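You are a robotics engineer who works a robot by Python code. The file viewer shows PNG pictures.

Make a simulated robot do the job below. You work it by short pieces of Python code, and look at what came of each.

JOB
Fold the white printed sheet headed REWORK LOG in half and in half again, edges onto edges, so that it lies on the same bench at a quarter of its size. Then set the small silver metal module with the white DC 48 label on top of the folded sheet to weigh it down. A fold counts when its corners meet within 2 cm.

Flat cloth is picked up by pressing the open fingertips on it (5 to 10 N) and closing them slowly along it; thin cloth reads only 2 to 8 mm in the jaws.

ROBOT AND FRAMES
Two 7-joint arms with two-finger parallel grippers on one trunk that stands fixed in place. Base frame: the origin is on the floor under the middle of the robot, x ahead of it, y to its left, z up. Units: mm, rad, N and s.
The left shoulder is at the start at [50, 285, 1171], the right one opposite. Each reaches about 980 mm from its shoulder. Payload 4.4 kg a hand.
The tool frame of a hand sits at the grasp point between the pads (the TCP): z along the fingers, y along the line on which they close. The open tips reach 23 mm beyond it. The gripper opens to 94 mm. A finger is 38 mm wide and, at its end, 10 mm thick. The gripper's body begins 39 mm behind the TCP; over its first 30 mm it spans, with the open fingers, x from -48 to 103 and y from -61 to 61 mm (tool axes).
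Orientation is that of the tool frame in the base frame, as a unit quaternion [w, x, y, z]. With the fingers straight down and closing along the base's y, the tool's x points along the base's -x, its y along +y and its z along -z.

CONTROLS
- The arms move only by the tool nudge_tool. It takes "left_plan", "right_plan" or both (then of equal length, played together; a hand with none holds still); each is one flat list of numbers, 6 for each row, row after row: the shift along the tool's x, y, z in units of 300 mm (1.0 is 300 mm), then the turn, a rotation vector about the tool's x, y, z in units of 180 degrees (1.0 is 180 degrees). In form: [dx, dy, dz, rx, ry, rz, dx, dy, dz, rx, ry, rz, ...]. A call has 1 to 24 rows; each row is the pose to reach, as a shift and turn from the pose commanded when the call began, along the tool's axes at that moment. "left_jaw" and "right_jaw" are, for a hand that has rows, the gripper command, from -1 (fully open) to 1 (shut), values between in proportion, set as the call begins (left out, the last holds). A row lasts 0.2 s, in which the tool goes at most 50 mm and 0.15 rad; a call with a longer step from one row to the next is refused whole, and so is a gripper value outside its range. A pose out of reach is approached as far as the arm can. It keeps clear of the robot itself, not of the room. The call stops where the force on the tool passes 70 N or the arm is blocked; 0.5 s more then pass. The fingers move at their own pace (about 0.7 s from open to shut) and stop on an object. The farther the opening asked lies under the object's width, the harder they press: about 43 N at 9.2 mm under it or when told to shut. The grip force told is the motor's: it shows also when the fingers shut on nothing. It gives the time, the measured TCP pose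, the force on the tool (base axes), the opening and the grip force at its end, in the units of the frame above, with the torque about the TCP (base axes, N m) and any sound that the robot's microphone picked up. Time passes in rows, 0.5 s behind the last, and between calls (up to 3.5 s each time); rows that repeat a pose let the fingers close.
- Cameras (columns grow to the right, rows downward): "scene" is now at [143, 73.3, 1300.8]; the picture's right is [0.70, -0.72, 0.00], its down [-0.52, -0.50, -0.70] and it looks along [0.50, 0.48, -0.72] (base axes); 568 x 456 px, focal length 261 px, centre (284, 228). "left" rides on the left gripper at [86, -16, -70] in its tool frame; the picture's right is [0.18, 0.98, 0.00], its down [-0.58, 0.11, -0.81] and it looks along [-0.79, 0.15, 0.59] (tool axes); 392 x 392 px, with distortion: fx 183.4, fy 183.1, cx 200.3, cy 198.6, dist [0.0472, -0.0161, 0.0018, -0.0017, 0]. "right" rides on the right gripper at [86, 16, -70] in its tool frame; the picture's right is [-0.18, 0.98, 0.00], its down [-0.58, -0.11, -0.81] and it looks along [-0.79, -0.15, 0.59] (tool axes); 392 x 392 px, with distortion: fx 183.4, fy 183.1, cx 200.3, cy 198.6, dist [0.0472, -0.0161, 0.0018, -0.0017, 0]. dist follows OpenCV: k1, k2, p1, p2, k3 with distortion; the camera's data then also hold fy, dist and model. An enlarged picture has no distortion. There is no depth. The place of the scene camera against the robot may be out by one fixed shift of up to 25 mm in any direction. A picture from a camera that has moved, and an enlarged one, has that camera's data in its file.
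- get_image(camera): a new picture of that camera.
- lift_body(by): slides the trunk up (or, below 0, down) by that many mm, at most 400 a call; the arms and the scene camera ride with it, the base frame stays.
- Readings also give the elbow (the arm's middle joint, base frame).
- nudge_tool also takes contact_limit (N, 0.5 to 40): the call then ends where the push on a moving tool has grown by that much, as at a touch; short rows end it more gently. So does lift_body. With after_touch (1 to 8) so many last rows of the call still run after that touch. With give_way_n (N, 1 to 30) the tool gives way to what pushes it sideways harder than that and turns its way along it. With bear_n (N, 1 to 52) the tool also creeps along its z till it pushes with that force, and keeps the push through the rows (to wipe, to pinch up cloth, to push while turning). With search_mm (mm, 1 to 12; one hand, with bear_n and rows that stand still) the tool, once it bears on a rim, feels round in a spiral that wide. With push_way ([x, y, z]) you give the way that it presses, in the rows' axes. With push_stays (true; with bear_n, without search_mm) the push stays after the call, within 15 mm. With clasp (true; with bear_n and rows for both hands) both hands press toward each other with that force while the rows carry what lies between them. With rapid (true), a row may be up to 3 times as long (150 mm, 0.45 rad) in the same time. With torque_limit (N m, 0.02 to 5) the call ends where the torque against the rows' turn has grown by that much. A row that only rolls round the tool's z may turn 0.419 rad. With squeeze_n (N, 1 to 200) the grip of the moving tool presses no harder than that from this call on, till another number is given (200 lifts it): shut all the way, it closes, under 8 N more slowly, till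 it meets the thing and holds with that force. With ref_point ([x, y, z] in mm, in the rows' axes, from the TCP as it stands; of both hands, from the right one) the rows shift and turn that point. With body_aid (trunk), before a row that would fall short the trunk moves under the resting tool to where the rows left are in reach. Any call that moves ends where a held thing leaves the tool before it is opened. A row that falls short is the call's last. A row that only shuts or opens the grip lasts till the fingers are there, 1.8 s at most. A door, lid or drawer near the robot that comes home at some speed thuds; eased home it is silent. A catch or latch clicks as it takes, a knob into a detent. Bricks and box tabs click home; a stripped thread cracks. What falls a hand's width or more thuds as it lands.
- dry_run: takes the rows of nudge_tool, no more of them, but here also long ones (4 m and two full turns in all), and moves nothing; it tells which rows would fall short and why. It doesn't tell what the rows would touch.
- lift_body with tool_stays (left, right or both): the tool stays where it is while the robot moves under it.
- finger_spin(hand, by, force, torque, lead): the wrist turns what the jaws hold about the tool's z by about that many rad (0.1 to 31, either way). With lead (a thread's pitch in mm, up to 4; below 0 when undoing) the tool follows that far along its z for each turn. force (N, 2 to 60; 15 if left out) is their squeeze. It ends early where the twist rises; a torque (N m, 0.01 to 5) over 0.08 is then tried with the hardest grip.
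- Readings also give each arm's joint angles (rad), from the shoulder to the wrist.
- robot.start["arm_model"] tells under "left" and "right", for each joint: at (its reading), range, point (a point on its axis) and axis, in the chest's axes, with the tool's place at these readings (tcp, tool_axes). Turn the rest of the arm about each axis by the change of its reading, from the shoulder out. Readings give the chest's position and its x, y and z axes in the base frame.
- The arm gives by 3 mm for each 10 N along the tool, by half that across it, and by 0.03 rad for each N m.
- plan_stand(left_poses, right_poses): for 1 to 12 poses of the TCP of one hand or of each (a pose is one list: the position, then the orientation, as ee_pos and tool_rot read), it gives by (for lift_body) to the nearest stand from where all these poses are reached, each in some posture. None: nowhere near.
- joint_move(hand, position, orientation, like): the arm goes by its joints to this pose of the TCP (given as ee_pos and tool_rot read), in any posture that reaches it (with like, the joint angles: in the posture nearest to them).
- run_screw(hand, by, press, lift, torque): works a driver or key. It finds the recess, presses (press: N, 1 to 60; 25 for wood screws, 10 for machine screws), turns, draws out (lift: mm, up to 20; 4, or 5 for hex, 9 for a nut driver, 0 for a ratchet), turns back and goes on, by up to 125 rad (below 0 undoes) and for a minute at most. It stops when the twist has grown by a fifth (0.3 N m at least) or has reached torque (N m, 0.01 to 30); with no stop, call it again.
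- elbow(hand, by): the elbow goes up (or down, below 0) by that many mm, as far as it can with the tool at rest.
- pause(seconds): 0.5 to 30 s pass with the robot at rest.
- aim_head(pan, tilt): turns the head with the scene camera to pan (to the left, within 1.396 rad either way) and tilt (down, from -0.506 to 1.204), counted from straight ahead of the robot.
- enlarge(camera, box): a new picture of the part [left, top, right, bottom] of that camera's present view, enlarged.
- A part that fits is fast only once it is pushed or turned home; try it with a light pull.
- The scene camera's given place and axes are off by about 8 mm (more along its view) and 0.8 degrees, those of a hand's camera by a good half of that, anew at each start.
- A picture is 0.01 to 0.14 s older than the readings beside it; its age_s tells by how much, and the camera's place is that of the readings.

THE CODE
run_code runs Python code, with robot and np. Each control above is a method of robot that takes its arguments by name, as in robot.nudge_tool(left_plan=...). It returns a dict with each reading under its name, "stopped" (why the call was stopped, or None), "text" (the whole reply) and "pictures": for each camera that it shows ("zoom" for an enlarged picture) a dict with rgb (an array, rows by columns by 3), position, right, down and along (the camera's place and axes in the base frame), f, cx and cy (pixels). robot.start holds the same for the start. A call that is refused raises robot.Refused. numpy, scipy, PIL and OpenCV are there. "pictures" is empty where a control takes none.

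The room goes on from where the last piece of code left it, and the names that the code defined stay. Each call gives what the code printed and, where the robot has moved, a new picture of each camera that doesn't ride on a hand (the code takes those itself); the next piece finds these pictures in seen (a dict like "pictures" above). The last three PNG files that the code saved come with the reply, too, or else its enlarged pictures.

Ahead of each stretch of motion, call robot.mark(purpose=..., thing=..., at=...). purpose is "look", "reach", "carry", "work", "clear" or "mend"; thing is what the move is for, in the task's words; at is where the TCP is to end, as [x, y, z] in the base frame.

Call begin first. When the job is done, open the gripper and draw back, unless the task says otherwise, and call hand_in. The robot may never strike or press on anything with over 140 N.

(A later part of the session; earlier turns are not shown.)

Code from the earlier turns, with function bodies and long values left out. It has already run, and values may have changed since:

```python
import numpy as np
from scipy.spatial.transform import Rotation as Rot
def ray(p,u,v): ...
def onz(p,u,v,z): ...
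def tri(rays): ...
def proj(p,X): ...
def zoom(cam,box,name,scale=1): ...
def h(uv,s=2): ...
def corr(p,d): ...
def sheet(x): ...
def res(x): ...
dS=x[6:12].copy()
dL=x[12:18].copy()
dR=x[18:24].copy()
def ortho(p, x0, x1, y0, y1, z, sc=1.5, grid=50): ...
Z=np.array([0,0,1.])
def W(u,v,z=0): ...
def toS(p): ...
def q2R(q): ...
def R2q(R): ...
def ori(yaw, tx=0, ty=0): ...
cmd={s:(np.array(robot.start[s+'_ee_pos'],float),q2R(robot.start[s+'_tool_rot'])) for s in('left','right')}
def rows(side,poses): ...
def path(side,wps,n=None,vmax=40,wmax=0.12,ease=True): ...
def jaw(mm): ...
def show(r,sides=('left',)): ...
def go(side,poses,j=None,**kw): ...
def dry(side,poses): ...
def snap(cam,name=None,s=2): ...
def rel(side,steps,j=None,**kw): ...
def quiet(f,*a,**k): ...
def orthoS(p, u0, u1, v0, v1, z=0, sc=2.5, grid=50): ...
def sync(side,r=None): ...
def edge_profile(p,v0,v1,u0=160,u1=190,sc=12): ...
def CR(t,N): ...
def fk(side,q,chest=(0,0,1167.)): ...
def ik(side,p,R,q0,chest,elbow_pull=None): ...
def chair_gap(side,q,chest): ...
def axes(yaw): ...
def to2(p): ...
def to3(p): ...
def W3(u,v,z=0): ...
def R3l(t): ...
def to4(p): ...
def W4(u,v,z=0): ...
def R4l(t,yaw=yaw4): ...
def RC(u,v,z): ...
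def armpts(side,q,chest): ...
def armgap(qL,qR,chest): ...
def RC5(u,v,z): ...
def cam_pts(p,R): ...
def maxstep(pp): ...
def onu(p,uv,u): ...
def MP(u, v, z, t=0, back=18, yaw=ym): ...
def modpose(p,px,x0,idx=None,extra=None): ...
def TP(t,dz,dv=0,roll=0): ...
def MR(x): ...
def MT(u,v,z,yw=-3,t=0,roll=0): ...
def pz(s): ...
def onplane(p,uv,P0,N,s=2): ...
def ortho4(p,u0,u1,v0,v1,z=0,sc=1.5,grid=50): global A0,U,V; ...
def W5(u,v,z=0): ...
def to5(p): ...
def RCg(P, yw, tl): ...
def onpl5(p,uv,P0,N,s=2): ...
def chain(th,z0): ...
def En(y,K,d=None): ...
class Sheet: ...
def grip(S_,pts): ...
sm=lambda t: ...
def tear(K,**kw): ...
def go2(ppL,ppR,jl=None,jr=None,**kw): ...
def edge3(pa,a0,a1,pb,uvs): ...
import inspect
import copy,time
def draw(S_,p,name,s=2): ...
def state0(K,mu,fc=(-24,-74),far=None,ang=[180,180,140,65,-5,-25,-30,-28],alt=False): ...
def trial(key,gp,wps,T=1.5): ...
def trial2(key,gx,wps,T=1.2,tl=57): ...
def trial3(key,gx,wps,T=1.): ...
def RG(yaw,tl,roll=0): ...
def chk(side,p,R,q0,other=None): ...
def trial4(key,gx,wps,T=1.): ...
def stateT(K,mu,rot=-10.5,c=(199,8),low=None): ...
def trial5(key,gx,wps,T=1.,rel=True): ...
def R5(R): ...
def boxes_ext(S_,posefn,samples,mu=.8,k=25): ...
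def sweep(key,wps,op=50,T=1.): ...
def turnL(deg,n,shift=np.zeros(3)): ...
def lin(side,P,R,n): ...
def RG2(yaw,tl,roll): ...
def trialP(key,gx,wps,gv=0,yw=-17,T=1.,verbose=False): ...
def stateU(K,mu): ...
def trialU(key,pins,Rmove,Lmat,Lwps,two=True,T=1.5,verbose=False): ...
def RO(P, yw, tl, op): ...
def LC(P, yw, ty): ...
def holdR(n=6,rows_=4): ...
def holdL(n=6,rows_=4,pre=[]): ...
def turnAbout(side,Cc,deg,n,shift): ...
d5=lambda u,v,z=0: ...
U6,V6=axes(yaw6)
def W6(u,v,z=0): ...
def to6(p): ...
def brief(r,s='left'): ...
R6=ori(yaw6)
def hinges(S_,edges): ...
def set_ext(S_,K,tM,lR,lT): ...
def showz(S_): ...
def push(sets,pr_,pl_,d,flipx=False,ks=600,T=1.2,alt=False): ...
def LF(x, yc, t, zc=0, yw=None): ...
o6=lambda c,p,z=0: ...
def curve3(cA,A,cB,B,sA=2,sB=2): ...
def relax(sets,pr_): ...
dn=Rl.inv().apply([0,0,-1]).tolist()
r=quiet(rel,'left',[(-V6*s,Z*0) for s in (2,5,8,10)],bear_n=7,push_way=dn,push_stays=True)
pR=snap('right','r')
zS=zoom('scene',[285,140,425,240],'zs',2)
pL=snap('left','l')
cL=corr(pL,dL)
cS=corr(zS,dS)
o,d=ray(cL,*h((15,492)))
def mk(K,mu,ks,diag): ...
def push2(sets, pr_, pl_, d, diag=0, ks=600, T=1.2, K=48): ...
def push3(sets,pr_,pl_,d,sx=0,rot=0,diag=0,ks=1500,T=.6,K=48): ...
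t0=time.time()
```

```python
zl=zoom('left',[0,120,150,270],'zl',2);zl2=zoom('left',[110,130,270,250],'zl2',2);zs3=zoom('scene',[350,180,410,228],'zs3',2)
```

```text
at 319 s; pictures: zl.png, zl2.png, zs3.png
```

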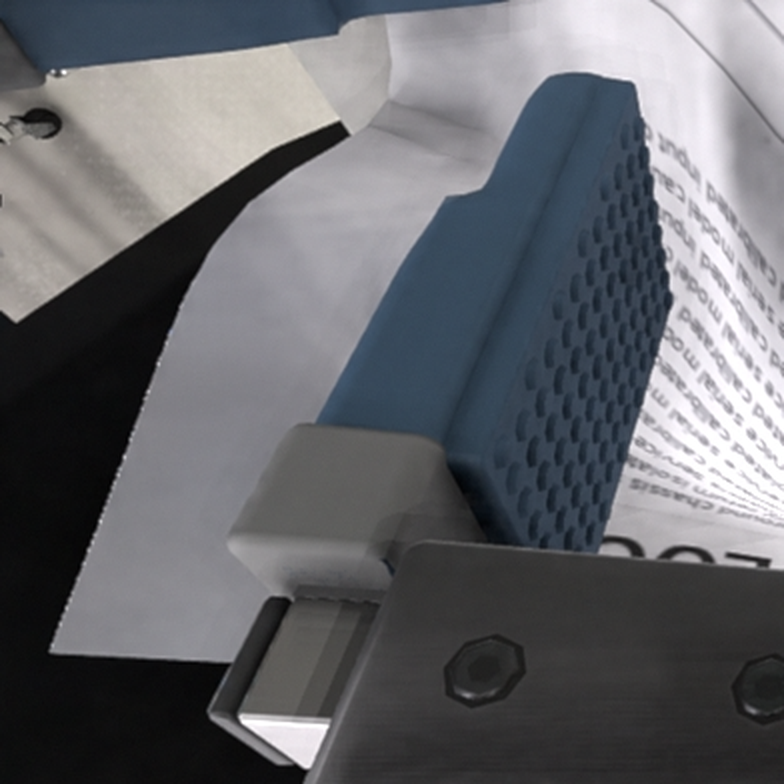

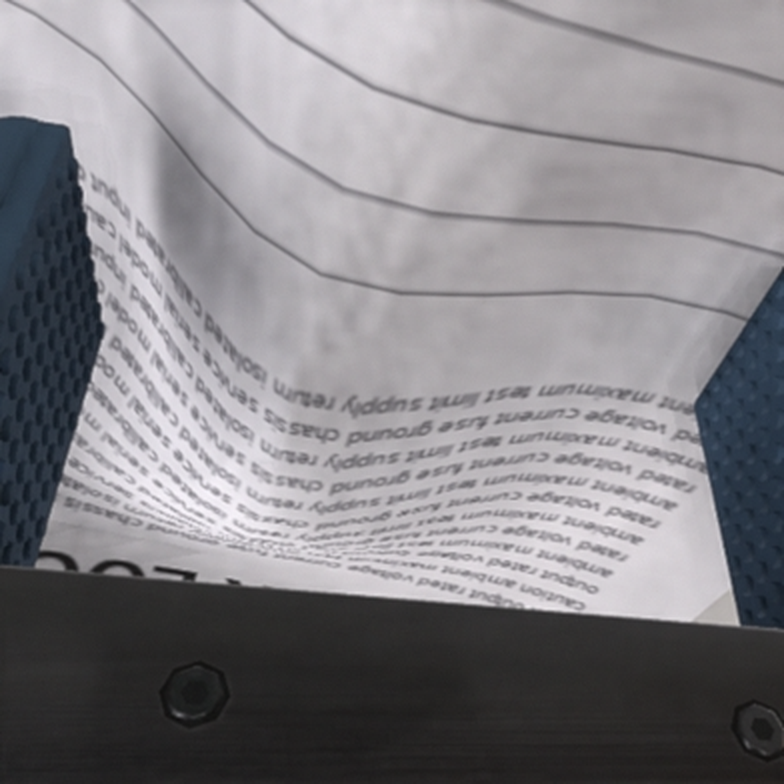

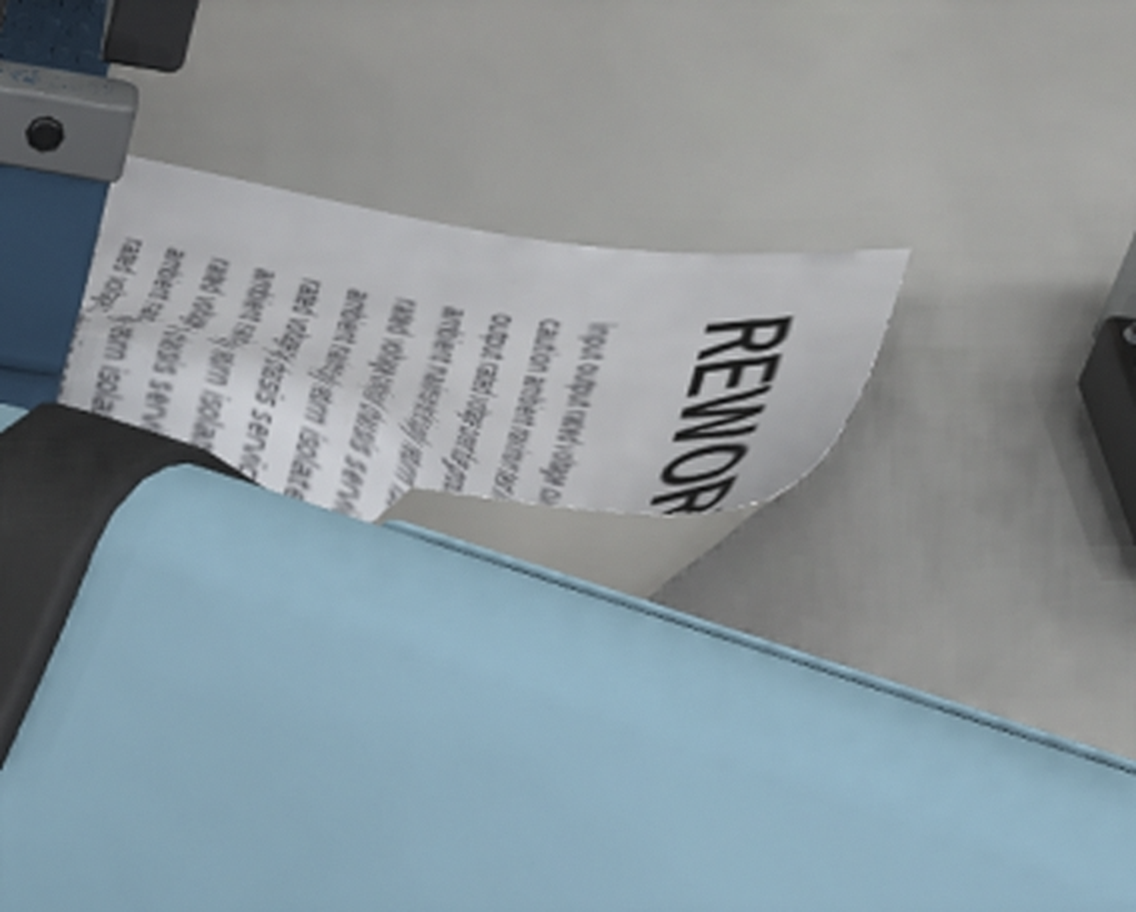

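```python
def popped(diag,ks,K=48,sets=(0,0,0),dt=2e-4):
    sg=-1 if diag==1 else 1
    S_=mk(K,.25,ks,diag);ex=set_ext(S_,K,*sets) if any(sets) else None
    X=S_.x.reshape(9,5,3);X[:,2,2]=.027;X[:,2,1]-=sg*.0075;X[:,2+sg,1]-=sg*.015;X[:,2+2*sg,1]-=sg*.015
    pts=[(-54,-87*sg),(-16,-87*sg),(-27,70*sg),(11,70*sg)];Wp,g=grip(S_,pts);Wp=Wp*3;g=g*3
    W2,g2=grip(S_,[(138,-105*sg),(138,0)]);e=np.array([[54,-101*sg,92],[130,-25*sg,25]])
    S_.run(1.,np.vstack([Wp,W2]),lambda t:np.vstack([g,g2+(e-g2)*sm(t)+np.array([[0,0,30],[0,0,0]])*np.sin(np.pi*t)]),dt=dt,ext=ex)
    Z1=(S_.x[:,2].reshape(9,5).T[::-sg]*1e3).round().astype(int)
    S_.run(1.,Wp,lambda t:g,dt=dt,ext=ex);return S_,Z1,(S_.x[:,2].reshape(9,5).T[::-sg]*1e3).round().astype(int)
for diag in(0,1,2):
    for ks in(150,600):
        S_,Z1,Z2=popped(diag,ks);print('diag',diag,'ks',ks);print(np.c_[Z1[:,4:],-np.ones((5,1),int),Z2[:,4:]])
```

```text
diag 0 ks 150
[[ 0  0  2  4 12 -1  0  0  0  0  0]
 [ 0  1  2  2 13 -1  0  0  2  3  4]
 [28 33 38 23 29 -1 27 26 25 25 24]
 [ 3 21 50 36 63 -1  0  1  3  3  4]
 [ 0 31 61 59 88 -1  0  0  0  0  0]]
diag 0 ks 600
[[ 0  0  3  6 10 -1  0  0  0  0  0]
 [ 0  3  7 12 16 -1  0  0  1  2  2]
 [28 32 37 41 33 -1 27 27 26 26 26]
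 [ 0  2  5 31 61 -1  0  1  1  2  3]
 [ 0  0 24 54 83 -1  0  0  0  0  0]]
diag 1 ks 150
[[ 0  0  6 16 30 -1  0  0  0  0  0]
 [ 0  1  1 11 25 -1  0  0  1  1  1]
 [27 28 26 15 30 -1 26 26 25 24 23]
 [ 0  0 16 36 65 -1  0  3  5  6  7]
 [ 0  0 34 58 88 -1  0  0  0  0  0]]
diag 1 ks 600
[[ 0  0  2  7 16 -1  0  0  0  0  0]
 [ 0  1  2  4 14 -1  0  0  0  0  1]
 [29 35 40 42 32 -1 27 27 27 26 26]
 [ 2  5 13 37 65 -1  0  2  3  5  6]
 [ 0  0 21 54 86 -1  0  0  0  0  0]]
diag 2 ks 150
[[ 0  0  1  7 18 -1  0  0  0  0  0]
 [ 0  1  4  5 17 -1  0  0  1  2  3]
 [28 30 37 25 29 -1 27 26 26 25 25]
 [ 1  2 32 34 62 -1  0  2  4  6  7]
 [ 0  0 33 58 89 -1  0  0  0  0  0]]
diag 2 ks 600
[[ 0  0  1 11 26 -1  0  0  0  0  0]
 [ 0  2  3  5 22 -1  0  0  1  1  2]
 [29 33 38 20 30 -1 27 27 27 26 26]
 [ 1  3 36 32 60 -1  0  1  3  4  5]
 [ 0  4 36 58 88 -1  0  0  0  0  0]]
at 319 s; pictures: none, as the robot has not moved
```

```python
from scipy.linalg import cho_factor,cho_solve
def runI(s,T,Wp=None,tg=None,ks=2e4,kp=2e3,dt=1e-3,ext=None,kf=2e3):
    n=len(s.x);m=s.m;Q3=np.kron(s.Q,np.eye(3));A0=np.eye(3*n)*m*(1+s.damp*dt)+Q3*(dt*dt+.003*dt)
    if Wp is not None: P3=np.kron(Wp.T@Wp,np.eye(3));A0=A0+P3*kp*(dt*dt+.002*dt)
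    ix=np.arange(n)*3
    for k in range(int(T/dt)):
        d=s.D@s.x;l=np.sqrt((d*d).sum(1));d/=l[:,None];J=(s.D[:,:,None]*d[:,None,:]).reshape(len(l),-1)
        F=-(J.T@(ks*(l-s.L))).reshape(n,3)-s.Q@s.x;F[:,2]-=m*9.81
        if Wp is not None: F+=kp*Wp.T@(tg((k+1)*dt/T)/1e3-Wp@s.x)
        if ext is not None: F+=ext(s,k*dt/T)
        A=A0+(J.T@J)*(ks*(dt*dt+.004*dt));act=s.x[:,2]+s.v[:,2]*dt*.5<0;act|=s.x[:,2]<0
        kz=20.;N=np.where(s.x[:,2]<0,-s.x[:,2]*kz,0);F[:,2]+=N;A[ix+2,ix+2]+=(s.x[:,2]<0)*kz*(dt*dt+.004*dt)
        cf=s.mu*N/(np.hypot(s.v[:,0],s.v[:,1])+1e-3)*dt;A[ix,ix]+=cf;A[ix+1,ix+1]+=cf
        s.v=cho_solve(cho_factor(A,check_finite=False),(m*s.v+dt*F).ravel(),check_finite=False).reshape(n,3);s.x=s.x+s.v*dt
ZS=lambda S_,sg=1:(S_.x[:,2].reshape(9,5).T[::-sg]*1e3).round().astype(int)
def popped2(diag,ks,K=48):
    sg=-1 if diag==1 else 1
    S_=mk(K,.25,ks,diag)
    X=S_.x.reshape(9,5,3);X[:,2,2]=.027;X[:,2,1]-=sg*.00743;X[:,2+sg,1]-=sg*.01487;X[:,2+2*sg,1]-=sg*.01487
    pts=[(-54,-87*sg),(-16,-87*sg),(-27,70*sg),(11,70*sg)];Wp,g=grip(S_,pts)
    W2,g2=grip(S_,[(138,-105*sg),(138,0)]);e=np.array([[54,-101*sg,92],[130,-25*sg,25]])
    S_.ks=300;S_.run(.8,np.vstack([Wp*2,W2]),lambda t:np.vstack([g*2,g2+(e-g2)*sm(t)+np.array([[0,0,30],[0,0,0]])*np.sin(np.pi*t)]),dt=3e-4)
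    runI(S_,.3,np.vstack([Wp,W2*.05]),lambda t:np.vstack([g,e*.05]),ks=ks);Z1=ZS(S_,sg)
    runI(S_,1.2,Wp,lambda t:g,ks=ks);return S_,Z1,ZS(S_,sg)
t0=time.time()
for diag in(0,1,2):
    for ks in(3e3,3e4):
        S_,Z1,Z2=popped2(diag,ks);print('diag',diag,'ks',ks);print(np.c_[Z1[:,4:],-np.ones((5,1),int),Z2[:,4:]])
print(time.time()-t0)
```

```text
diag 0 ks 3000.0
[[-2 -1  0  0  1 -1  0  0  0  0  0]
 [ 0  2  4  6  8 -1  0  0  0  1  1]
 [30 33 35 33 31 -1 27 27 27 27 27]
 [ 8 15 34 30 59 -1  1  1  1  2  2]
 [-4 13 33 56 81 -1  0  0  0  0  0]]
diag 0 ks 30000.0
[[-3 -1  0  0  0 -1  0  0  0  0  0]
 [ 1  2  3  4  6 -1  0  0  1  1  1]
 [30 32 34 32 30 -1 29 30 31 31 31]
 [ 7 11 30 26 56 -1  7 11 16 16 16]
 [-3  0 24 51 79 -1 -4 -1  1  0  0]]
diag 1 ks 3000.0
[[-1  0  2  8 16 -1  0  0  0  0  0]
 [ 0  2  3  5 14 -1  0  0  0  0  0]
 [30 33 36 39 28 -1 28 28 28 28 28]
 [ 6 10 16 27 54 -1  1  2  3  4  4]
 [-2  7 21 47 79 -1 -1  0  0  0  0]]
diag 1 ks 30000.0
[[-1  0  1  7 15 -1  0  0  0  0  0]
 [ 0  1  2  4 13 -1  0  0  0  0  0]
 [30 33 35 37 25 -1 28 28 28 28 28]
 [ 6  9 14 25 50 -1  1  2  2  2  3]
 [-2  7 20 46 77 -1 -1  0  0  0  0]]
diag 2 ks 3000.0
[[-1 -1  0  2 12 -1  0  0  0  0  0]
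 [ 0  1  2  3 18 -1  0  0  0  1  1]
 [29 30 31 16 34 -1 27 28 28 28 28]
 [ 4  6 30 29 59 -1  1  2  2  3  4]
 [-2 -1 30 56 85 -1 -1  0  0  0  0]]
diag 2 ks 30000.0
[[-2 -1  0  1 10 -1 -1  0 23 33 46]
 [ 1  1  2  2 16 -1  0  1  7 14 29]
 [29 30 31 15 33 -1 30 30 30 17 25]
 [ 5  6 30 29 59 -1  8 12 26 20 32]
 [-3 -1 29 56 85 -1 -4  7 23 29 40]]
9.191032648086548
at 319 s; pictures: none, as the robot has not moved
```

```python
class Sheet2(Sheet): pass
def mk2(K,diag,mu=.25):
    S_=Sheet(K,mu=mu,alt=diag>=2)
    if diag in(1,3):
        # mirror the mesh in y (diag 1) or shift the parity (diag 3)
        if diag==1: perm=np.array([i*5+4-j for i in range(9) for j in range(5)])
        else:
            T=[]
            for i in range(8):
                for j in range(4):
                    a,b,c,d=i*5+j,(i+1)*5+j,(i+1)*5+j+1,i*5+j+1
                    T+=[(a,b,d),(b,c,d)] if (i+j)%2==0 else [(a,b,c),(a,c,d)]
            return build(S_,T,K)
        return build(S_,[tuple(perm[list(t)][::-1]) for t in S_.T],K)
    return S_
def build(s,T,K,M=.005):
    n=len(s.X0);s.T=np.array(T);E={}
    for t in T:
        for k in range(3): E.setdefault(tuple(sorted((t[k],t[(k+1)%3]))),[]).append(t[(k+2)%3])
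    s.E=np.array(list(E));s.D=np.zeros((len(E),n));s.D[np.arange(len(E)),s.E[:,0]]=-1;s.D[np.arange(len(E)),s.E[:,1]]=1
    s.L=np.linalg.norm(s.D@s.X0,axis=1);Q=np.zeros((n,n));cot=lambda a,b:a@b/np.linalg.norm(np.cross(a,b))
    for (a,b),o in E.items():
        if len(o)<2: continue
        x=s.X0;e0=x[b]-x[a];e1,e2,e3,e4=x[o[0]]-x[a],x[o[1]]-x[a],x[o[0]]-x[b],x[o[1]]-x[b]
        c1,c2,c3,c4=cot(e0,e1),cot(e0,e2),cot(-e0,e3),cot(-e0,e4);k=np.array([c3+c4,c1+c2,-c1-c3,-c2-c4]);A=(np.linalg.norm(np.cross(e0,e1))+np.linalg.norm(np.cross(e0,e2)))/2
        ix=[a,b,*o];Q[np.ix_(ix,ix)]+=np.outer(k,k)/A
    Xb=s.X0.copy();m_=Xb[:,0]>1e-6;Xb[m_,2]=Xb[m_,0];Xb[m_,0]=0
    s.Q=Q*(K*1e-3*M*9.81)/(.5*np.sum(Xb*(Q@Xb)));return s
def pcb(s,t):
    F=np.zeros_like(s.x);F[0,2]=max(0,.008-s.x[0,2])*10;return F
def push4(diag,pr_,pl_,d,ks=3e4,sets=(0,0,0),use_pcb=True,sx=0,dz=-.5):
    S_=mk2(48,diag);e1=set_ext(S_,48,*sets) if any(sets) else (lambda s,t:0);ex=(lambda s,t:e1(s,t)+pcb(s,t)) if use_pcb else (lambda s,t:e1(s,t)+0*s.x)
    runI(S_,.4,ks=ks,ext=ex)
    Wp,g=grip(S_,pr_+pl_);g0=g.copy();g0[:,2]=dz;runI(S_,.3,Wp,lambda t:g+(g0-g)*t,ks=ks,ext=ex,kp=1e3)
    dv=np.zeros_like(g0);dv[len(pr_):]=[sx,-d,0];runI(S_,1.,Wp,lambda t:g0+dv*t*t,ks=ks,ext=ex,kp=1e3);runI(S_,.3,Wp,lambda t:g0+dv,ks=ks,ext=ex,kp=1e3);return S_
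for diag in range(4):
    A_=push4(diag,[(-33,-88),(5,-88)],[(-19,67),(19,67)],21,use_pcb=False,sets=(.4,0,0));B_=push4(diag,[(-54,-87),(-16,-87)],[(-27,70),(11,70)],15,sets=(.4,0,0))
    print('diag',diag);print(np.c_[ZS(A_),-np.ones((5,1),int),ZS(B_)])
```

```text
diag 0
[[ 0  0  0 -1  0 -1  0  0  0 -1  0  0  0 -1  0 -1  0  0  0]
 [ 0  0  0  0  0  0  0  0  0 -1  0  0  0  0  0  0  0  0  0]
 [31 31 31 31 31 31 31 31 31 -1 27 27 27 27 27 27 26 26 26]
 [ 0  0  0  0  0  0  0  0  0 -1  0  0  0  0  0  0  0  0  0]
 [ 0  0  0 -1 -1  0  0  0  0 -1  7  2  0 -1  0  0  0  0  0]]
diag 1
[[ 0  0  0 -1  0 -1  0  0  0 -1  0  0  0 -1 -1  0  0  0  0]
 [ 0  0  0  0  0  0  0  0  0 -1  0  0  0  0  0  0  0  0  0]
 [31 31 31 31 31 31 31 31 31 -1 27 27 27 27 27 27 26 26 26]
 [ 0  0  0  0  0  0  1  1  1 -1  0  0  0  0  0  0  0  1  1]
 [ 0  0  0 -1 -1 -1  0  0  0 -1  7  2  0 -1  0 -1  0  0  0]]
diag 2
[[ 0  0  0  0 -1  0  0  0  0 -1  0  0  0 -1 -1  0  0  0  0]
 [ 0  0  0  0  0  0  0  0  0 -1  0  0  0  0  0  0  0  0  0]
 [31 31 31 31 31 31 31 31 31 -1 27 27 28 28 28 29 29 29 29]
 [ 0  0  0  0  0  0  0  1  1 -1 -1  0  1  3  5  7 12 16 15]
 [ 0  0  0 -1 -1  0  0  0  0 -1  7  3 -1 -3 -3  2 -1  0  0]]
diag 3
[[  0   0   0  -1   4  -1   0   0   0  -1  20  17   5 -14  -3  -1   0   0
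    0]
 [  0   0   0  -1  -1  -1  -1   0   0  -1  35  31  26   7   0   0   1   1
    1]
 [ 31  31  31  31  31  31  31  31  31  -1  21  12  20  27  26  25  24  22
   21]
 [  0   0   0   0   0   0   0   0   0  -1  10   4  -2  -2  -2  -1  -1   0
    1]
 [  0   0   0  -1  -1  -1   0   0   0  -1  10   5   1  -2   2  -1   0   0
    0]]
at 319 s; pictures: none, as the robot has not moved
```

```python
for sets in((.8,1,-1),(.8,1.5,-2)):
  for diag in range(4):
    A_=push4(diag,[(-33,-88),(5,-88)],[(-19,67),(19,67)],21,use_pcb=False,sets=sets,dz=0);B_=push4(diag,[(-54,-87),(-16,-87)],[(-27,70),(11,70)],15,sets=sets,dz=0)
    print(sets,'diag',diag);print('\n'.join(' '.join('%3d'%c for c in a)+'   | '+' '.join('%3d'%c for c in b) for a,b in zip(ZS(A_),ZS(B_))))
```

```text
(0.8, 1, -1) diag 0
  4   3   1  -1  12   1   0   1   0   |   9   5   3   3  14  -4   7  39  69
  5   3  -1  -1  -3  -2   5   4   2   |  13   8   3  -2  -4  -3  25  56  85
  5   0  -1  15  16   7   5   2   0   |  39  35  31  28  24  11  43  72 101
  9  -1  18  29  29  29  25  20  15   |  18  14   9   5  21  27  53  77 105
 13   7   1 -14 -16  -3   0   0   0   |   8   3  -1  -8  -6  28  55  81 110
(0.8, 1, -1) diag 1
 12   7  -1  -9  -8   1  22  42  61   |  80  54  29   6  -5  -5   0   1   0
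 19  15   5   0   8  -4  19  40  60   |  70  43  18  -5   8  -7  -1   2   3
 24  18  15  15  20  -4  15  36  57   |  58  37  15 -14  12  -3  -2   1   4
 22  27  30  30  30  -1  17  39  61   |  25   8  -8 -21  12   3   2   5   9
  0  -1  -4 -14 -15   3  20  41  63   |  36  20   8   8  -4  29  11   8  11
(0.8, 1, -1) diag 2
 62  54  46  39  31  38  48  57  66   |   0   0   0   0  -2  -2  13  40  68
 15   5  -4 -13 -12 -12  -1  10  22   |  -1   0   0   0   1   1  31  60  88
  7   7   7   4   1  -7  -1  10  20   |  31  31  31  30  30  16  49  76 102
  2   1   0  -2   0  -3  11  24  36   |   0   1   3   5  13  31  57  84 110
  1   0   1   1  -1   9  22  36  49   |   7   3   0  -5  -5  28  56  84 112
(0.8, 1, -1) diag 3
 77  47  19  -8  -7  -6   0   7  14   |  32  11  -1  -9 -11 -13  -1   0   0
 80  51  21  -4  13  -5  -1   6  14   |  39  17  -5   3  12  -4   4   4   3
 90  64  32   0  21  -5   0   6  12   |  67  45  19  -8  19   6   5   5   5
 93  59  24  27  30  -1   2   9  16   |  72  38   5  16  27  30  32  34  36
 89  54  20 -13 -15   3   7  13  19   |  68  34   1 -13  -9   0   9  18  19
(0.8, 1.5, -2) diag 0
  0   0   0  -2  -7  -7   0   3   4   | 106  74  41   7 -11 -13  18  52  85
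  1   7   6  -2   7   0   7   9  10   |  95  62  29  -5  11  -3  31  64  98
  5  14   9  14  19   8   5   2  -1   |  83  50  17 -16  18  11  44  77 110
 11  20  25  30  30  30  26  22  16   |  68  35   2  -8  23  26  50  83 116
 -1   0  -3 -15 -16  -4   0   0   0   |  53  20   1   2  -9  25  57  90 123
(0.8, 1.5, -2) diag 1
  0  -1  -3  -9  -7   1  23  43  62   |  80  54  29   7  -5  -5   0   2   4
 11  10   8  -1   9  -5  19  40  61   |  70  44  18  -5   8  -7  -1   3   6
 19  16  16  15  20  -4  14  35  56   |  60  38  15 -14  12  -3  -2   0   3
 22  27  30  30  30  -1  17  41  63   |  26   9  -8 -21  12   3   4  10  15
  0  -1  -4 -14 -15   3  21  43  65   |  37  21   8   8  -4  29  12  14  19
(0.8, 1.5, -2) diag 2
 31  24  18  26  38  39  37  57  72   |   0   0   0   0  -1  -2  10  41  72
 22  11   0 -11 -12 -14  14  42  57   |   0   0   0   0   1   1  28  60  90
 51  42  32  23  13  -9  -1  19  40   |  33  33  32  31  30  15  46  76 106
 15   9   4  -1  -3  -4  21  46  65   |   0   1   3   5  13  30  54  79 110
  2   0   0   0  -2  23  47  69  89   |   7   3   0  -5  -5  27  55  85 116
(0.8, 1.5, -2) diag 3
 77  47  19  -8  -7  -6   1   9  18   |  33  12  -1 -10 -11 -12  -2   0   0
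 80  51  21  -4  13  -5  -1   7  17   |  39  17  -5   4  12  -6   1   2   2
 91  64  32   0  21  -5  -1   5  12   |  67  45  19  -8  19   0   0   0   0
 93  59  24  27  30  -1   2  11  20   |  71  38   4  15  26   7   6   8  10
 89  54  20 -13 -15   3   8  15  23   |  67  34   2 -13  -9  14  14  15  16
at 319 s; pictures: none, as the robot has not moved
```

```python
src=inspect.getsource(runI).replace('kz=20.;','kz=KZ;');KZ=60.;exec(src)
def score(S_):
    z=S_.x[:,2].reshape(9,5)*1e3;return int(round(np.abs(z[:,[0,1,3,4]]).max())),int(round(z[:,2].min()))
from concurrent.futures import ThreadPoolExecutor
t0=time.time()
for xr,yr in((-35,-87),(-5,-87),(-5,-65)):
    for xl in(-10,20,50,80):
        print('right',xr,yr,'left',xl,[score(push4(diag,[(xr-19,yr),(xr+19,yr)],[(xl-19,68),(xl+19,68)],18,sets=(.8,1,-1),dz=0)) for diag in range(4)])
print(time.time()-t0)
```

```text
right -35 -87 left -10 [(105, 13), (26, -1), (95, -2), (101, -8)]
right -35 -87 left 20 [(51, 7), (49, -1), (110, 15), (83, 3)]
right -35 -87 left 50 [(103, 8), (75, 3), (61, -3), (73, 3)]
right -35 -87 left 80 [(68, -4), (67, 2), (51, -1), (46, 1)]
right -5 -87 left -10 [(96, -1), (66, -3), (108, -3), (91, -3)]
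right -5 -87 left 20 [(58, -11), (43, -10), (85, -10), (102, -1)]
right -5 -87 left 50 [(105, -8), (103, -11), (97, -8), (138, -3)]
right -5 -87 left 80 [(90, 1), (77, -6), (60, -4), (73, -3)]
right -5 -65 left -10 [(93, -5), (64, -4), (105, -3), (92, 18)]
right -5 -65 left 20 [(62, -9), (54, 11), (110, -7), (91, -1)]
right -5 -65 left 50 [(37, -10), (43, -12), (42, -8), (31, -9)]
right -5 -65 left 80 [(32, -9), (77, -10), (40, -4), (70, -15)]
137.73672747612
at 319 s; pictures: none, as the robot has not moved
```

```python
def pr3(S_):
    X=(S_.x.reshape(9,5,3)*1e3).round().astype(int)
    for j in range(4,-1,-1): print(' '.join('(%4d%4d%4d)'%tuple(X[i,j]) for i in range(9)))
def gapF(S_):
    X=S_.x.reshape(9,5,3)*1e3;return np.linalg.norm(X[:,0]-X[:,4],axis=1).round().astype(int).tolist()
def finish(S_,sets,xl,ks=3e4,lift=110):
    ex=set_ext(S_,48,*sets);c=[xl-17,xl+17]
    pts=[(a,58) for a in c]+[(a,-58) for a in c];Wp,g=grip(S_,pts);g0=g.copy();g0[:,2]=0
    runI(S_,.5,Wp,lambda t:g+(g0-g)*t,ks=ks,ext=ex,kp=1e3);print('levelled');print(ZS(S_))
    g1=g0.copy();ym=g0[:,1].mean();g1[:,0]=c+c;g1[:2,1]=ym+6.5;g1[2:,1]=ym-6.5
    runI(S_,1.2,Wp,lambda t:g0+(g1-g0)*t,ks=ks,ext=ex,kp=1e3);print('closed');print(ZS(S_))
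    pts=[(a,b) for b in(48,-48,10,-10) for a in c];Wp,g=grip(S_,pts);G=np.array([[a,ym+np.sign(b)*(1 if abs(b)>20 else .2),52.7-abs(b)] for a,b in pts])
    runI(S_,.3,Wp,lambda t:g+(G-g)*t,ks=ks,ext=ex,kp=1e3);runI(S_,1.,Wp,lambda t:G+[0,0,lift*sm(t)],ks=ks,ext=ex,kp=1e3);runI(S_,.6,Wp,lambda t:G+[0,0,lift],ks=ks,ext=ex,kp=1e3)
    print('lifted, edge gaps',gapF(S_));return S_
SET=(.8,1,-1)
Sp=push4(2,[(-54,-87),(-16,-87)],[(-27,70),(11,70)],15,sets=SET,dz=0);print(ZS(Sp))
Sf=finish(copy.deepcopy(Sp),SET,-8);pr3(Sf)
```

```text
[[ 1  0  0  2 -1 26 47 68 89]
 [14  8  4  0 -2 -4 17 38 60]
 [52 44 36 27 18 -2  7 23 40]
 [16 10  4 -1 -1 -1 18 36 50]
 [ 8  5  2 -6  7 17 31 46 60]]
levelled
[[ 1  0  0  0  9 16 27 39 52]
 [14  9  4  0 -1 -2 12 25 38]
 [51 43 36 27 19 -1  5 17 29]
 [10  6  3 -1 -1 -1 15 31 41]
 [ 0  0  0  5  9 16 29 42 52]]
closed
[[74 65 55 46 42  7 35 40 45]
 [24 16  6 -4 -6  6  9 12 14]
 [54 54 54 47 41  7 -7  3 13]
 [22 15  5 -4 -7  4 25 45 43]
 [73 64 55 46 41 51 67 70 69]]
lifted, edge gaps [42, 27, 7, 8, 13, 49, 105, 125, 138]
(-133  16 167) (-100   7 166) ( -67  -4 164) ( -34 -15 162) (   0 -20 161) (  35 -19 161) (  69 -14 163) (  67  17 179) (  59  46 194)
(-134  21 115) (-100  15 114) ( -67   4 112) ( -35  -7 110) (   0  -7 110) (  35  -7 110) (  64  10 116) (  65  41 132) (  52  69 147)
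(-138  -9 158) (-104  -9 160) ( -69 -10 163) ( -35  -8 163) (   0  -7 163) (  34 -11 163) (  69 -14 162) (  48  12 172) (  27  37 182)
(-135 -33 111) (-101 -29 112) ( -68 -19 111) ( -34 -10 110) (   0  -7 110) (  34 -15 110) (  26 -34 138) (   6 -18 162) ( -14   5 177)
(-137 -26 164) (-102 -20 163) ( -69 -11 163) ( -35  -7 163) (   0  -7 163) (  -7 -31 139) ( -16 -53 114) ( -36 -39 137) ( -57 -19 157)
at 319 s; pictures: none, as the robot has not moved
```

```python
from scipy.interpolate import PchipInterpolator
def carry(diag,mu,wps,sets=SET,T=4.,ks=1e4,K=48,gx=0,show=True):
    S_=mk2(K,diag,mu);ex=set_ext(S_,K,*sets);runI(S_,.3,ks=ks,ext=ex,dt=1.5e-3)
    pts=[(gx-16,-103),(gx+16,-103),(gx-16,-78),(gx+16,-78)];Wp,g=grip(S_,pts)
    W_=np.array([(-105,0,0)]+wps,float);f=PchipInterpolator(np.arange(len(W_)),W_)
    def G(s):
        y,z,ph=f(s);ph=np.radians(ph);return np.array([[a,y+(b+105)*np.cos(ph),z-(b+105)*np.sin(ph)] for a,b in pts])
    for i in range(len(wps)):
        tab=[G(i+t) for t in np.linspace(0,1,101)]
        runI(S_,T/len(wps),Wp,lambda t:tab[int(min(t,1)*100)],ks=ks,ext=ex,kp=300,dt=1.5e-3)
        if show:
            X=(S_.x.reshape(9,5,3)*1e3).round().astype(int);print('  ',wps[i],[[tuple(X[k,j,1:].tolist()) for j in range(5)] for k in(4,)],'ends',X[0,[0,2,4],1:].tolist(),X[8,[0,2,4],1:].tolist())
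    runI(S_,1.,Wp,lambda t:tab[-1],ks=ks,ext=ex,kp=300,dt=1.5e-3)
    X=(S_.x.reshape(9,5,3)*1e3).round().astype(int);print('   rest',[tuple(X[4,j,1:].tolist()) for j in range(5)],'ends',X[0,[0,2,4],1:].tolist(),X[8,[0,2,4],1:].tolist())
    return S_,Wp,tab[-1],ex
wps=[(-100,50,35),(-70,130,70),(-20,150,100),(30,110,125),(50,42,130)]
for diag,mu in((2,.3),(2,.5),(0,.4)):
    print(diag,mu);carry(diag,mu,wps)
```

```text
2 0.3
   (-100, 50, 35) [[(-100, 50), (-57, 20), (-4, 17), (48, 9), (100, 2)]] ends [[-105, 42], [-4, 18], [98, 0]] [[-102, 44], [-7, 0], [99, 0]]
   (-70, 130, 70) [[(-70, 130), (-52, 81), (-5, 57), (40, 29), (84, 1)]] ends [[-79, 127], [-6, 55], [82, 0]] [[-77, 125], [-17, 38], [81, 0]]
   (-20, 150, 100) [[(-19, 150), (-29, 98), (15, 69), (55, 34), (94, 0)]] ends [[-34, 153], [11, 65], [92, 0]] [[-34, 148], [-6, 47], [89, 0]]
   (30, 110, 125) [[(32, 110), (0, 67), (50, 50), (96, 25), (143, 0)]] ends [[13, 122], [45, 44], [139, 0]] [[4, 117], [30, 15], [133, 0]]
   (50, 42, 130) [[(54, 40), (17, 3), (70, 5), (123, 5), (175, 4)]] ends [[28, 59], [68, 4], [173, 0]] [[-10, 85], [67, 33], [172, 40]]
   rest [(54, 39), (17, 2), (70, 5), (123, 6), (175, 6)] ends [[29, 58], [68, 3], [173, 0]] [[-12, 81], [66, 32], [171, 44]]
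2 0.5
   (-100, 50, 35) [[(-100, 50), (-57, 20), (-4, 17), (48, 9), (100, 2)]] ends [[-105, 42], [-4, 18], [98, 0]] [[-102, 44], [-7, 0], [99, 0]]
   (-70, 130, 70) [[(-70, 130), (-52, 81), (-5, 57), (40, 29), (84, 1)]] ends [[-79, 127], [-6, 55], [82, 0]] [[-77, 125], [-17, 38], [81, 0]]
   (-20, 150, 100) [[(-19, 150), (-29, 99), (15, 69), (54, 34), (94, 0)]] ends [[-34, 153], [11, 65], [91, 0]] [[-33, 148], [-6, 46], [88, 0]]
   (30, 110, 125) [[(32, 110), (0, 67), (50, 50), (96, 25), (143, 0)]] ends [[13, 122], [45, 44], [140, 0]] [[4, 117], [28, 14], [132, 0]]
   (50, 42, 130) [[(54, 40), (17, 3), (70, 6), (122, 5), (175, 4)]] ends [[29, 59], [70, 4], [175, 0]] [[-11, 84], [65, 32], [170, 40]]
   rest [(54, 39), (17, 2), (70, 5), (123, 6), (175, 8)] ends [[29, 58], [70, 3], [176, 0]] [[-13, 81], [64, 32], [169, 44]]
0 0.4
   (-100, 50, 35) [[(-100, 51), (-57, 19), (-5, 15), (48, 10), (100, 5)]] ends [[-104, 45], [-4, 17], [100, 0]] [[-105, 39], [-7, 0], [99, 0]]
   (-70, 130, 70) [[(-69, 131), (-53, 81), (-6, 56), (40, 30), (86, 4)]] ends [[-75, 128], [-1, 58], [87, 0]] [[-82, 121], [-22, 35], [78, 0]]
   (-20, 150, 100) [[(-18, 150), (-30, 99), (13, 68), (55, 37), (96, 3)]] ends [[-28, 151], [21, 67], [101, 0]] [[-41, 144], [-19, 40], [77, 0]]
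   (30, 110, 125) [[(33, 109), (-2, 69), (46, 50), (94, 29), (137, 2)]] ends [[30, 108], [70, 35], [166, 0]] [[-22, 104], [-11, -1], [85, 0]]
   (50, 42, 130) [[(53, 40), (15, 4), (53, 6), (91, 8), (129, 9)]] ends [[84, 42], [148, 3], [224, 0]] [[-9, 0], [-20, 43], [40, 52]]
   rest [(53, 40), (17, 1), (70, 5), (123, 6), (175, 8)] ends [[35, 53], [70, 6], [175, 0]] [[70, 41], [100, 15], [177, 5]]
at 319 s; pictures: none, as the robot has not moved
```

```python
import os;print(os.cpu_count())
def hang(diag,mu,wps,sets=SET,Tw=.6,ks=1e4,K=48,gx=0,show=True,dt=2e-3,release=True):
    S_=mk2(K,diag,mu);ex=set_ext(S_,K,*sets);W_=np.array(wps,float);f=PchipInterpolator(np.arange(len(W_)),W_)
    def P(a,b,s):
        y,z,ph=f(s);ph=np.radians(ph);return [a,y+(b+105.5)*np.cos(ph),z-(b+105.5)*np.sin(ph)]
    S_.x=np.array([P(a,b,0) for a,b,_ in S_.X0*1e3])/1e3
    pts=[(gx-17,-104),(gx+17,-104),(gx-17,-76),(gx+17,-76)];Wp,g=grip(S_,pts)
    runI(S_,1.,Wp,lambda t:g,ks=ks,ext=ex,kp=300,dt=dt)
    def rep(tag):
        X=(S_.x.reshape(9,5,3)*1e3).round().astype(int)
        if show: print('  ',tag,'mid',X[4,1:,1:].tolist(),'R',X[0,:,1:].tolist(),'T',X[8,:,1:].tolist())
    rep('hang')
    for i in range(len(wps)-1):
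        tab=[np.array([P(a,b,i+t) for a,b in pts]) for t in np.linspace(0,1,301)]
        runI(S_,Tw,Wp,lambda t:tab[int(min(t,1)*300)],ks=ks,ext=ex,kp=300,dt=dt);rep(wps[i+1])
    runI(S_,.6,Wp,lambda t:tab[-1],ks=ks,ext=ex,kp=300,dt=dt);rep('held');g1=gapF(S_);h1=round(S_.x[:,2].max()*1e3)
    if release: runI(S_,1.5,ks=ks,ext=ex,dt=dt);rep('free')
    return S_,g1,h1,gapF(S_)
wps=[(0,230,90),(10,200,80),(25,165,55),(15,120,30),(5,70,20),(2,22,22)]
t0=time.time()
for diag,mu,sets in((2,.4,(0,0,0)),(2,.4,SET),(0,.4,SET)):
    print(diag,mu,sets);print(hang(diag,mu,wps,sets)[1:])
print(time.time()-t0)
```

```text
2
2 0.4 (0, 0, 0)
   hang mid [[0, 177], [0, 124], [0, 72], [0, 19]] R [[0, 230], [0, 177], [0, 124], [0, 72], [0, 19]] T [[0, 230], [0, 177], [0, 124], [0, 72], [0, 19]]
   (10, 200, 80) mid [[19, 148], [37, 98], [38, 46], [12, 0]] R [[8, 200], [21, 149], [37, 99], [38, 46], [12, 0]] T [[8, 200], [21, 149], [37, 99], [38, 46], [12, 0]]
   (25, 165, 55) mid [[55, 122], [76, 73], [59, 23], [12, 0]] R [[26, 166], [55, 122], [75, 73], [59, 23], [12, 0]] T [[26, 166], [55, 122], [75, 73], [59, 23], [12, 0]]
   (15, 120, 30) mid [[61, 94], [89, 49], [63, 3], [11, 0]] R [[17, 124], [60, 93], [89, 49], [63, 3], [11, 0]] T [[17, 124], [60, 93], [89, 49], [63, 3], [11, 0]]
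   (5, 70, 20) mid [[55, 52], [103, 30], [59, 0], [6, 0]] R [[4, 67], [55, 53], [102, 30], [59, 0], [6, 0]] T [[4, 67], [55, 53], [102, 30], [59, 0], [6, 0]]
   (2, 22, 22) mid [[51, 3], [104, 0], [51, 0], [-2, 0]] R [[0, 16], [51, 4], [104, 0], [51, 0], [-2, 0]] T [[0, 16], [51, 4], [104, 0], [51, 0], [-2, 0]]
   held mid [[51, 2], [104, 0], [51, 0], [-2, 0]] R [[0, 16], [51, 4], [104, 0], [51, 0], [-2, 0]] T [[0, 16], [51, 4], [104, 0], [51, 0], [-2, 0]]
   free mid [[51, 0], [104, 0], [51, 0], [-2, 0]] R [[-2, 0], [51, 0], [104, 0], [51, 0], [-2, 0]] T [[-2, 0], [51, 0], [104, 0], [51, 0], [-2, 0]]
([16, 17, 18, 21, 23, 21, 18, 17, 16], 23, [0, 0, 0, 0, 0, 0, 0, 0, 0])
2 0.4 (0.8, 1, -1)
   hang mid [[4, 177], [7, 125], [7, 72], [7, 19]] R [[-23, 229], [-22, 176], [-12, 124], [-25, 73], [-29, 21]] T [[-7, 228], [-12, 175], [-20, 123], [-11, 71], [-6, 19]]
   (10, 200, 80) mid [[20, 149], [37, 99], [33, 47], [29, -6]] R [[9, 194], [22, 143], [48, 98], [27, 49], [8, 0]] T [[-39, 200], [-49, 149], [-58, 98], [-40, 50], [-25, 0]]
   (25, 165, 55) mid [[55, 122], [95, 87], [67, 43], [38, -1]] R [[24, 165], [61, 128], [102, 94], [83, 45], [57, 0]] T [[-56, 149], [-49, 114], [-41, 90], [-46, 44], [-52, 2]]
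   (15, 120, 30) mid [[63, 98], [110, 75], [75, 36], [38, -1]] R [[10, 112], [61, 98], [112, 84], [93, 34], [53, 0]] T [[-58, 98], [-38, 80], [-18, 65], [-30, 29], [-44, 0]]
   (5, 70, 20) mid [[56, 55], [106, 38], [59, 14], [8, 0]] R [[5, 69], [56, 57], [103, 34], [63, 0], [11, 0]] T [[-63, 44], [-42, 31], [-21, 17], [-37, 0], [-57, 0]]
   (2, 22, 22) mid [[51, 3], [104, 0], [51, 0], [-2, 0]] R [[-1, 15], [52, 9], [104, 2], [51, 0], [-2, 0]] T [[-64, 18], [-44, 9], [-23, 1], [-44, 0], [-65, 0]]
   held mid [[51, 3], [104, 0], [51, 0], [-2, 0]] R [[0, 18], [53, 10], [105, 2], [52, 0], [-1, 0]] T [[-65, 11], [-44, 6], [-23, 0], [-44, 0], [-65, 0]]
   free mid [[155, 0], [102, 0], [49, 0], [-3, 1]] R [[210, 7], [157, 8], [105, 0], [53, 8], [0, 7]] T [[203, 0], [150, 2], [99, 14], [48, 2], [-5, 0]]
([18, 18, 17, 21, 23, 19, 12, 12, 11], 23, [210, 210, 210, 210, 211, 211, 210, 209, 208])
0 0.4 (0.8, 1, -1)
   hang mid [[4, 177], [4, 125], [4, 72], [3, 19]] R [[-24, 229], [-23, 176], [-13, 124], [-23, 73], [-26, 20]] T [[-32, 230], [-35, 177], [-44, 125], [-37, 73], [-36, 20]]
   (10, 200, 80) mid [[28, 152], [32, 99], [33, 47], [24, -5]] R [[1, 193], [22, 145], [53, 102], [37, 51], [22, 1]] T [[-53, 192], [-55, 139], [-73, 94], [-54, 47], [-37, 0]]
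   (25, 165, 55) mid [[62, 128], [28, 109], [36, 57], [43, 5]] R [[113, 193], [136, 152], [156, 122], [161, 69], [165, 17]] T [[-1, 142], [12, 92], [-36, 94], [-65, 53], [-74, 1]]
   (15, 120, 30) mid [[66, 105], [39, 104], [40, 51], [41, -2]] R [[86, 140], [121, 117], [153, 108], [160, 56], [163, 4]] T [[-5, 71], [42, 47], [-6, 68], [-48, 42], [-74, -1]]
   (5, 70, 20) mid [[59, 61], [55, 97], [43, 47], [42, -5]] R [[35, 1], [78, -1], [119, 30], [154, 56], [157, 3]] T [[3, 56], [54, 72], [6, 94], [-25, 51], [-43, 2]]
   (2, 22, 22) mid [[54, 16], [25, -6], [15, 25], [32, 5]] R [[65, 89], [106, 66], [126, 57], [143, 29], [159, -1]] T [[37, 90], [83, 65], [50, 101], [12, 101], [-9, 89]]
   held mid [[50, 1], [17, 42], [56, 27], [95, 10]] R [[13, 48], [65, 38], [105, 59], [142, 34], [179, 9]] T [[3, 27], [56, 28], [58, 80], [8, 67], [19, 27]]
   free mid [[-13, 11], [34, 12], [80, 11], [127, 9]] R [[6, 0], [52, 0], [98, 8], [144, 0], [191, 0]] T [[-124, 0], [-77, 1], [-30, 0], [16, 3], [63, 1]]
([191, 174, 157, 137, 114, 91, 68, 46, 33], 80, [210, 210, 210, 210, 211, 211, 211, 211, 211])
12.584394454956055
at 319 s; pictures: none, as the robot has not moved
```

```python
def test(wps,cases,**kw):
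    for diag,mu,sets in cases:
        S_,g1,h1,g2=hang(diag,mu,wps,sets,show=False,**kw);X=S_.x.reshape(9,5,3)*1e3
        print(diag,mu,sets,'held gaps',g1[::2],'top',h1,'| free',g2[::2],'bottom edge y',X[4,4,1].round())
S2=(.8,1.5,-2)
cases=[(2,.4,SET),(0,.4,SET),(1,.4,SET),(3,.4,SET),(2,.4,S2),(0,.3,S2)]
wpsA=[(0,230,95),(45,195,105),(90,150,105),(95,120,75),(55,105,40),(20,80,18),(5,45,15),(2,22,22)]
hang(2,.4,wpsA,SET);test(wpsA,cases)
```

```text
hang mid [[0, 177], [-2, 125], [-6, 72], [-10, 19]] R [[-21, 231], [-25, 178], [-19, 126], [-35, 76], [-44, 24]] T [[-4, 228], [-13, 176], [-26, 125], [-21, 73], [-20, 20]]
   (45, 195, 105) mid [[37, 144], [25, 93], [6, 43], [-12, -6]] R [[29, 194], [28, 142], [39, 90], [10, 46], [-16, 0]] T [[27, 199], [3, 152], [-23, 106], [-22, 54], [-21, 1]]
   (90, 150, 105) mid [[76, 99], [50, 53], [6, 26], [-39, -1]] R [[127, 135], [107, 86], [84, 39], [36, 20], [-12, 0]] T [[102, 139], [60, 107], [20, 72], [-18, 36], [-56, 0]]
   (95, 120, 75) mid [[106, 69], [83, 22], [43, 10], [3, -2]] R [[188, 115], [183, 63], [171, 12], [131, 0], [91, 0]] T [[128, 90], [79, 73], [32, 51], [-11, 26], [-54, 0]]
   (55, 105, 40) mid [[94, 70], [70, 23], [64, 11], [59, -1]] R [[144, 161], [170, 115], [194, 71], [193, 47], [190, 28]] T [[96, 64], [47, 47], [3, 30], [-30, 16], [-62, -1]]
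   (20, 80, 18) mid [[70, 64], [45, 18], [51, 8], [58, -1]] R [[62, 149], [106, 119], [146, 94], [161, 78], [170, 67]] T [[-30, 38], [5, -1], [-36, 28], [-56, 17], [-74, -1]]
   (5, 45, 15) mid [[57, 36], [22, -3], [24, -1], [26, 0]] R [[36, 100], [81, 74], [123, 58], [135, 61], [139, 70]] T [[-35, 45], [-8, 0], [-59, 12], [-81, 8], [-102, 0]]
   (2, 22, 22) mid [[51, 2], [2, 23], [20, 12], [38, 0]] R [[37, 112], [64, 86], [101, 57], [134, 39], [158, 32]] T [[-28, 49], [-9, 0], [-61, 0], [-74, 5], [-82, 0]]
   held mid [[51, 2], [3, 25], [21, 13], [38, 0]] R [[32, 112], [61, 89], [99, 63], [132, 45], [157, 37]] T [[-27, 49], [-9, 0], [-61, 2], [-70, 5], [-76, 0]]
   free mid [[68, 10], [51, 2], [68, 1], [86, 1]] R [[216, 20], [198, 15], [182, 0], [199, 0], [217, 0]] T [[-40, 0], [-59, 1], [-76, 18], [-55, 42], [-37, 47]]
2 0.4 (0.8, 1, -1) held gaps [146, 101, 105, 159, 132] top 112 | free [20, 18, 18, 30, 47] bottom edge y 86.0
0 0.4 (0.8, 1, -1) held gaps [34, 19, 47, 98, 132] top 50 | free [19, 14, 14, 17, 20] bottom edge y 2.0
1 0.4 (0.8, 1, -1) held gaps [108, 109, 113, 110, 109] top 24 | free [210, 211, 211, 210, 210] bottom edge y -107.0
3 0.4 (0.8, 1, -1) held gaps [111, 110, 113, 107, 104] top 24 | free [105, 105, 106, 104, 101] bottom edge y -107.0
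2 0.4 (0.8, 1.5, -2) held gaps [145, 100, 105, 163, 151] top 112 | free [183, 180, 178, 100, 152] bottom edge y 23.0
0 0.3 (0.8, 1.5, -2) held gaps [36, 21, 48, 98, 132] top 49 | free [51, 40, 23, 36, 47] bottom edge y 4.0
at 319 s; pictures: none, as the robot has not moved
```

```python
KZ=25.
def line(S_): 
    z=ZS(S_);return 'ruled end %s text end %s ridge %s'%(z[:,0].tolist(),z[:,8].tolist(),z[2].tolist())
for sets in((.8,0,0),(.8,.4,-.4),(0,1,-1),(1.2,0,0)):
    for diag in range(4):
        B_=push4(diag,[(-54,-87),(-16,-87)],[(-27,70),(11,70)],15,sets=sets,dz=0,ks=1e4);print(sets,diag,line(B_))
```

```text
(0.8, 0, 0) 0 ruled end [12, 19, 42, 20, 8] text end [19, 23, 35, 42, 17] ridge [42, 37, 33, 28, 24, 7, 16, 28, 35]
(0.8, 0, 0) 1 ruled end [0, 5, 30, 1, 7] text end [0, 1, 22, 0, 0] ridge [30, 29, 28, 27, 26, 25, 24, 23, 22]
(0.8, 0, 0) 2 ruled end [20, 28, 50, 24, 12] text end [0, 11, 20, 26, 32] ridge [50, 42, 33, 24, 15, -5, 14, 22, 20]
(0.8, 0, 0) 3 ruled end [4, 14, 40, 18, 8] text end [0, 12, 24, 31, 9] ridge [40, 37, 33, 29, 19, 9, 21, 24, 24]
(0.8, 0.4, -0.4) 0 ruled end [11, 18, 42, 19, 8] text end [20, 23, 33, 43, 18] ridge [42, 37, 33, 28, 24, 7, 15, 24, 33]
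(0.8, 0.4, -0.4) 1 ruled end [0, 3, 33, 17, 8] text end [1, 4, 6, 11, 16] ridge [33, 32, 31, 30, 21, 0, -1, 3, 6]
(0.8, 0.4, -0.4) 2 ruled end [0, 3, 32, 2, 7] text end [55, 69, 82, 89, 93] ridge [32, 31, 30, 28, 27, 25, 23, 57, 82]
(0.8, 0.4, -0.4) 3 ruled end [4, 14, 40, 18, 8] text end [10, 14, 22, 34, 11] ridge [40, 36, 33, 29, 18, 7, 12, 16, 22]
(0, 1, -1) 0 ruled end [6, 15, 44, 19, 8] text end [29, 21, 26, 38, 14] ridge [44, 39, 34, 30, 25, 7, 13, 19, 26]
(0, 1, -1) 1 ruled end [0, 5, 31, 2, 7] text end [22, 26, 34, 52, 42] ridge [31, 30, 29, 29, 28, 13, 20, 27, 34]
(0, 1, -1) 2 ruled end [0, 0, 28, 0, 7] text end [15, 19, 22, 38, 31] ridge [28, 28, 29, 29, 30, 16, 14, 18, 22]
(0, 1, -1) 3 ruled end [17, 29, 51, 20, 8] text end [48, 73, 86, 96, 98] ridge [51, 43, 35, 28, 20, 11, 43, 74, 86]
(1.2, 0, 0) 0 ruled end [76, 59, 51, 42, 34] text end [15, 42, 82, 65, 46] ridge [51, 22, -6, 13, 27, 41, 55, 69, 82]
(1.2, 0, 0) 1 ruled end [61, 47, 44, 43, 44] text end [1, 4, 6, 9, 13] ridge [44, 18, 26, 29, 21, 0, -1, 2, 6]
(1.2, 0, 0) 2 ruled end [2, 17, 56, 35, 14] text end [45, 48, 48, 39, 27] ridge [56, 47, 38, 28, 18, -3, 17, 44, 48]
(1.2, 0, 0) 3 ruled end [92, 91, 83, 68, 50] text end [2, 4, 7, 11, 19] ridge [83, 62, 29, -3, 18, 0, 0, 1, 7]
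at 319 s; pictures: none, as the robot has not moved
```

```python
robot.mark(purpose='mend',thing='REWORK LOG sheet: let it lie flat again',at=LF(-8,71,17,30)[0].round().tolist())
r=quiet(rel,'left',[(V6*s,Z*0) for s in (4,10,15,17)],bear_n=6,push_way=dn)
sync('left');sync('right');pL0,RL0=cmd['left'];pR0,RR0=cmd['right']
r=go2(path('left',[(pL0+Z*12,RL0),(pL0+Z*45-U6*25-V6*10,Rot.from_rotvec(np.radians(-4)*U6)*R6)],n=6),path('right',[(pR0+Z*12-V6*3,RR0),(pR0+Z*30-V6*35,RR0)],n=6))
pR=snap('right','r');zS=zoom('scene',[285,140,425,240],'zs',2);pL=snap('left','l')
```

```text
>> left uvz6 [-9.3 25.1 39.1] F [-1.44 -0.36  6.9 ] T [ 0.276 -0.057  0.06 ] open 93.4 0.1 stop None elbow z 1116.2 
>> left uvz6 [-34.5  15.8  79.5] F [ 0.03 -0.36 -0.6 ] T [ 0.021 -0.045 -0.02 ] open 94.1 0.0 stop None elbow z 1142.5 
>> right uvz6 [ -35.8 -126.1   48. ] F [-0.03  0.58 -0.6 ] T [ 0.013 -0.018 -0.02 ] open 0.1 33.6 stop None elbow z 1093.2 chair 117
at 321 s; pictures: scene, r.png, zs.png, l.png
```

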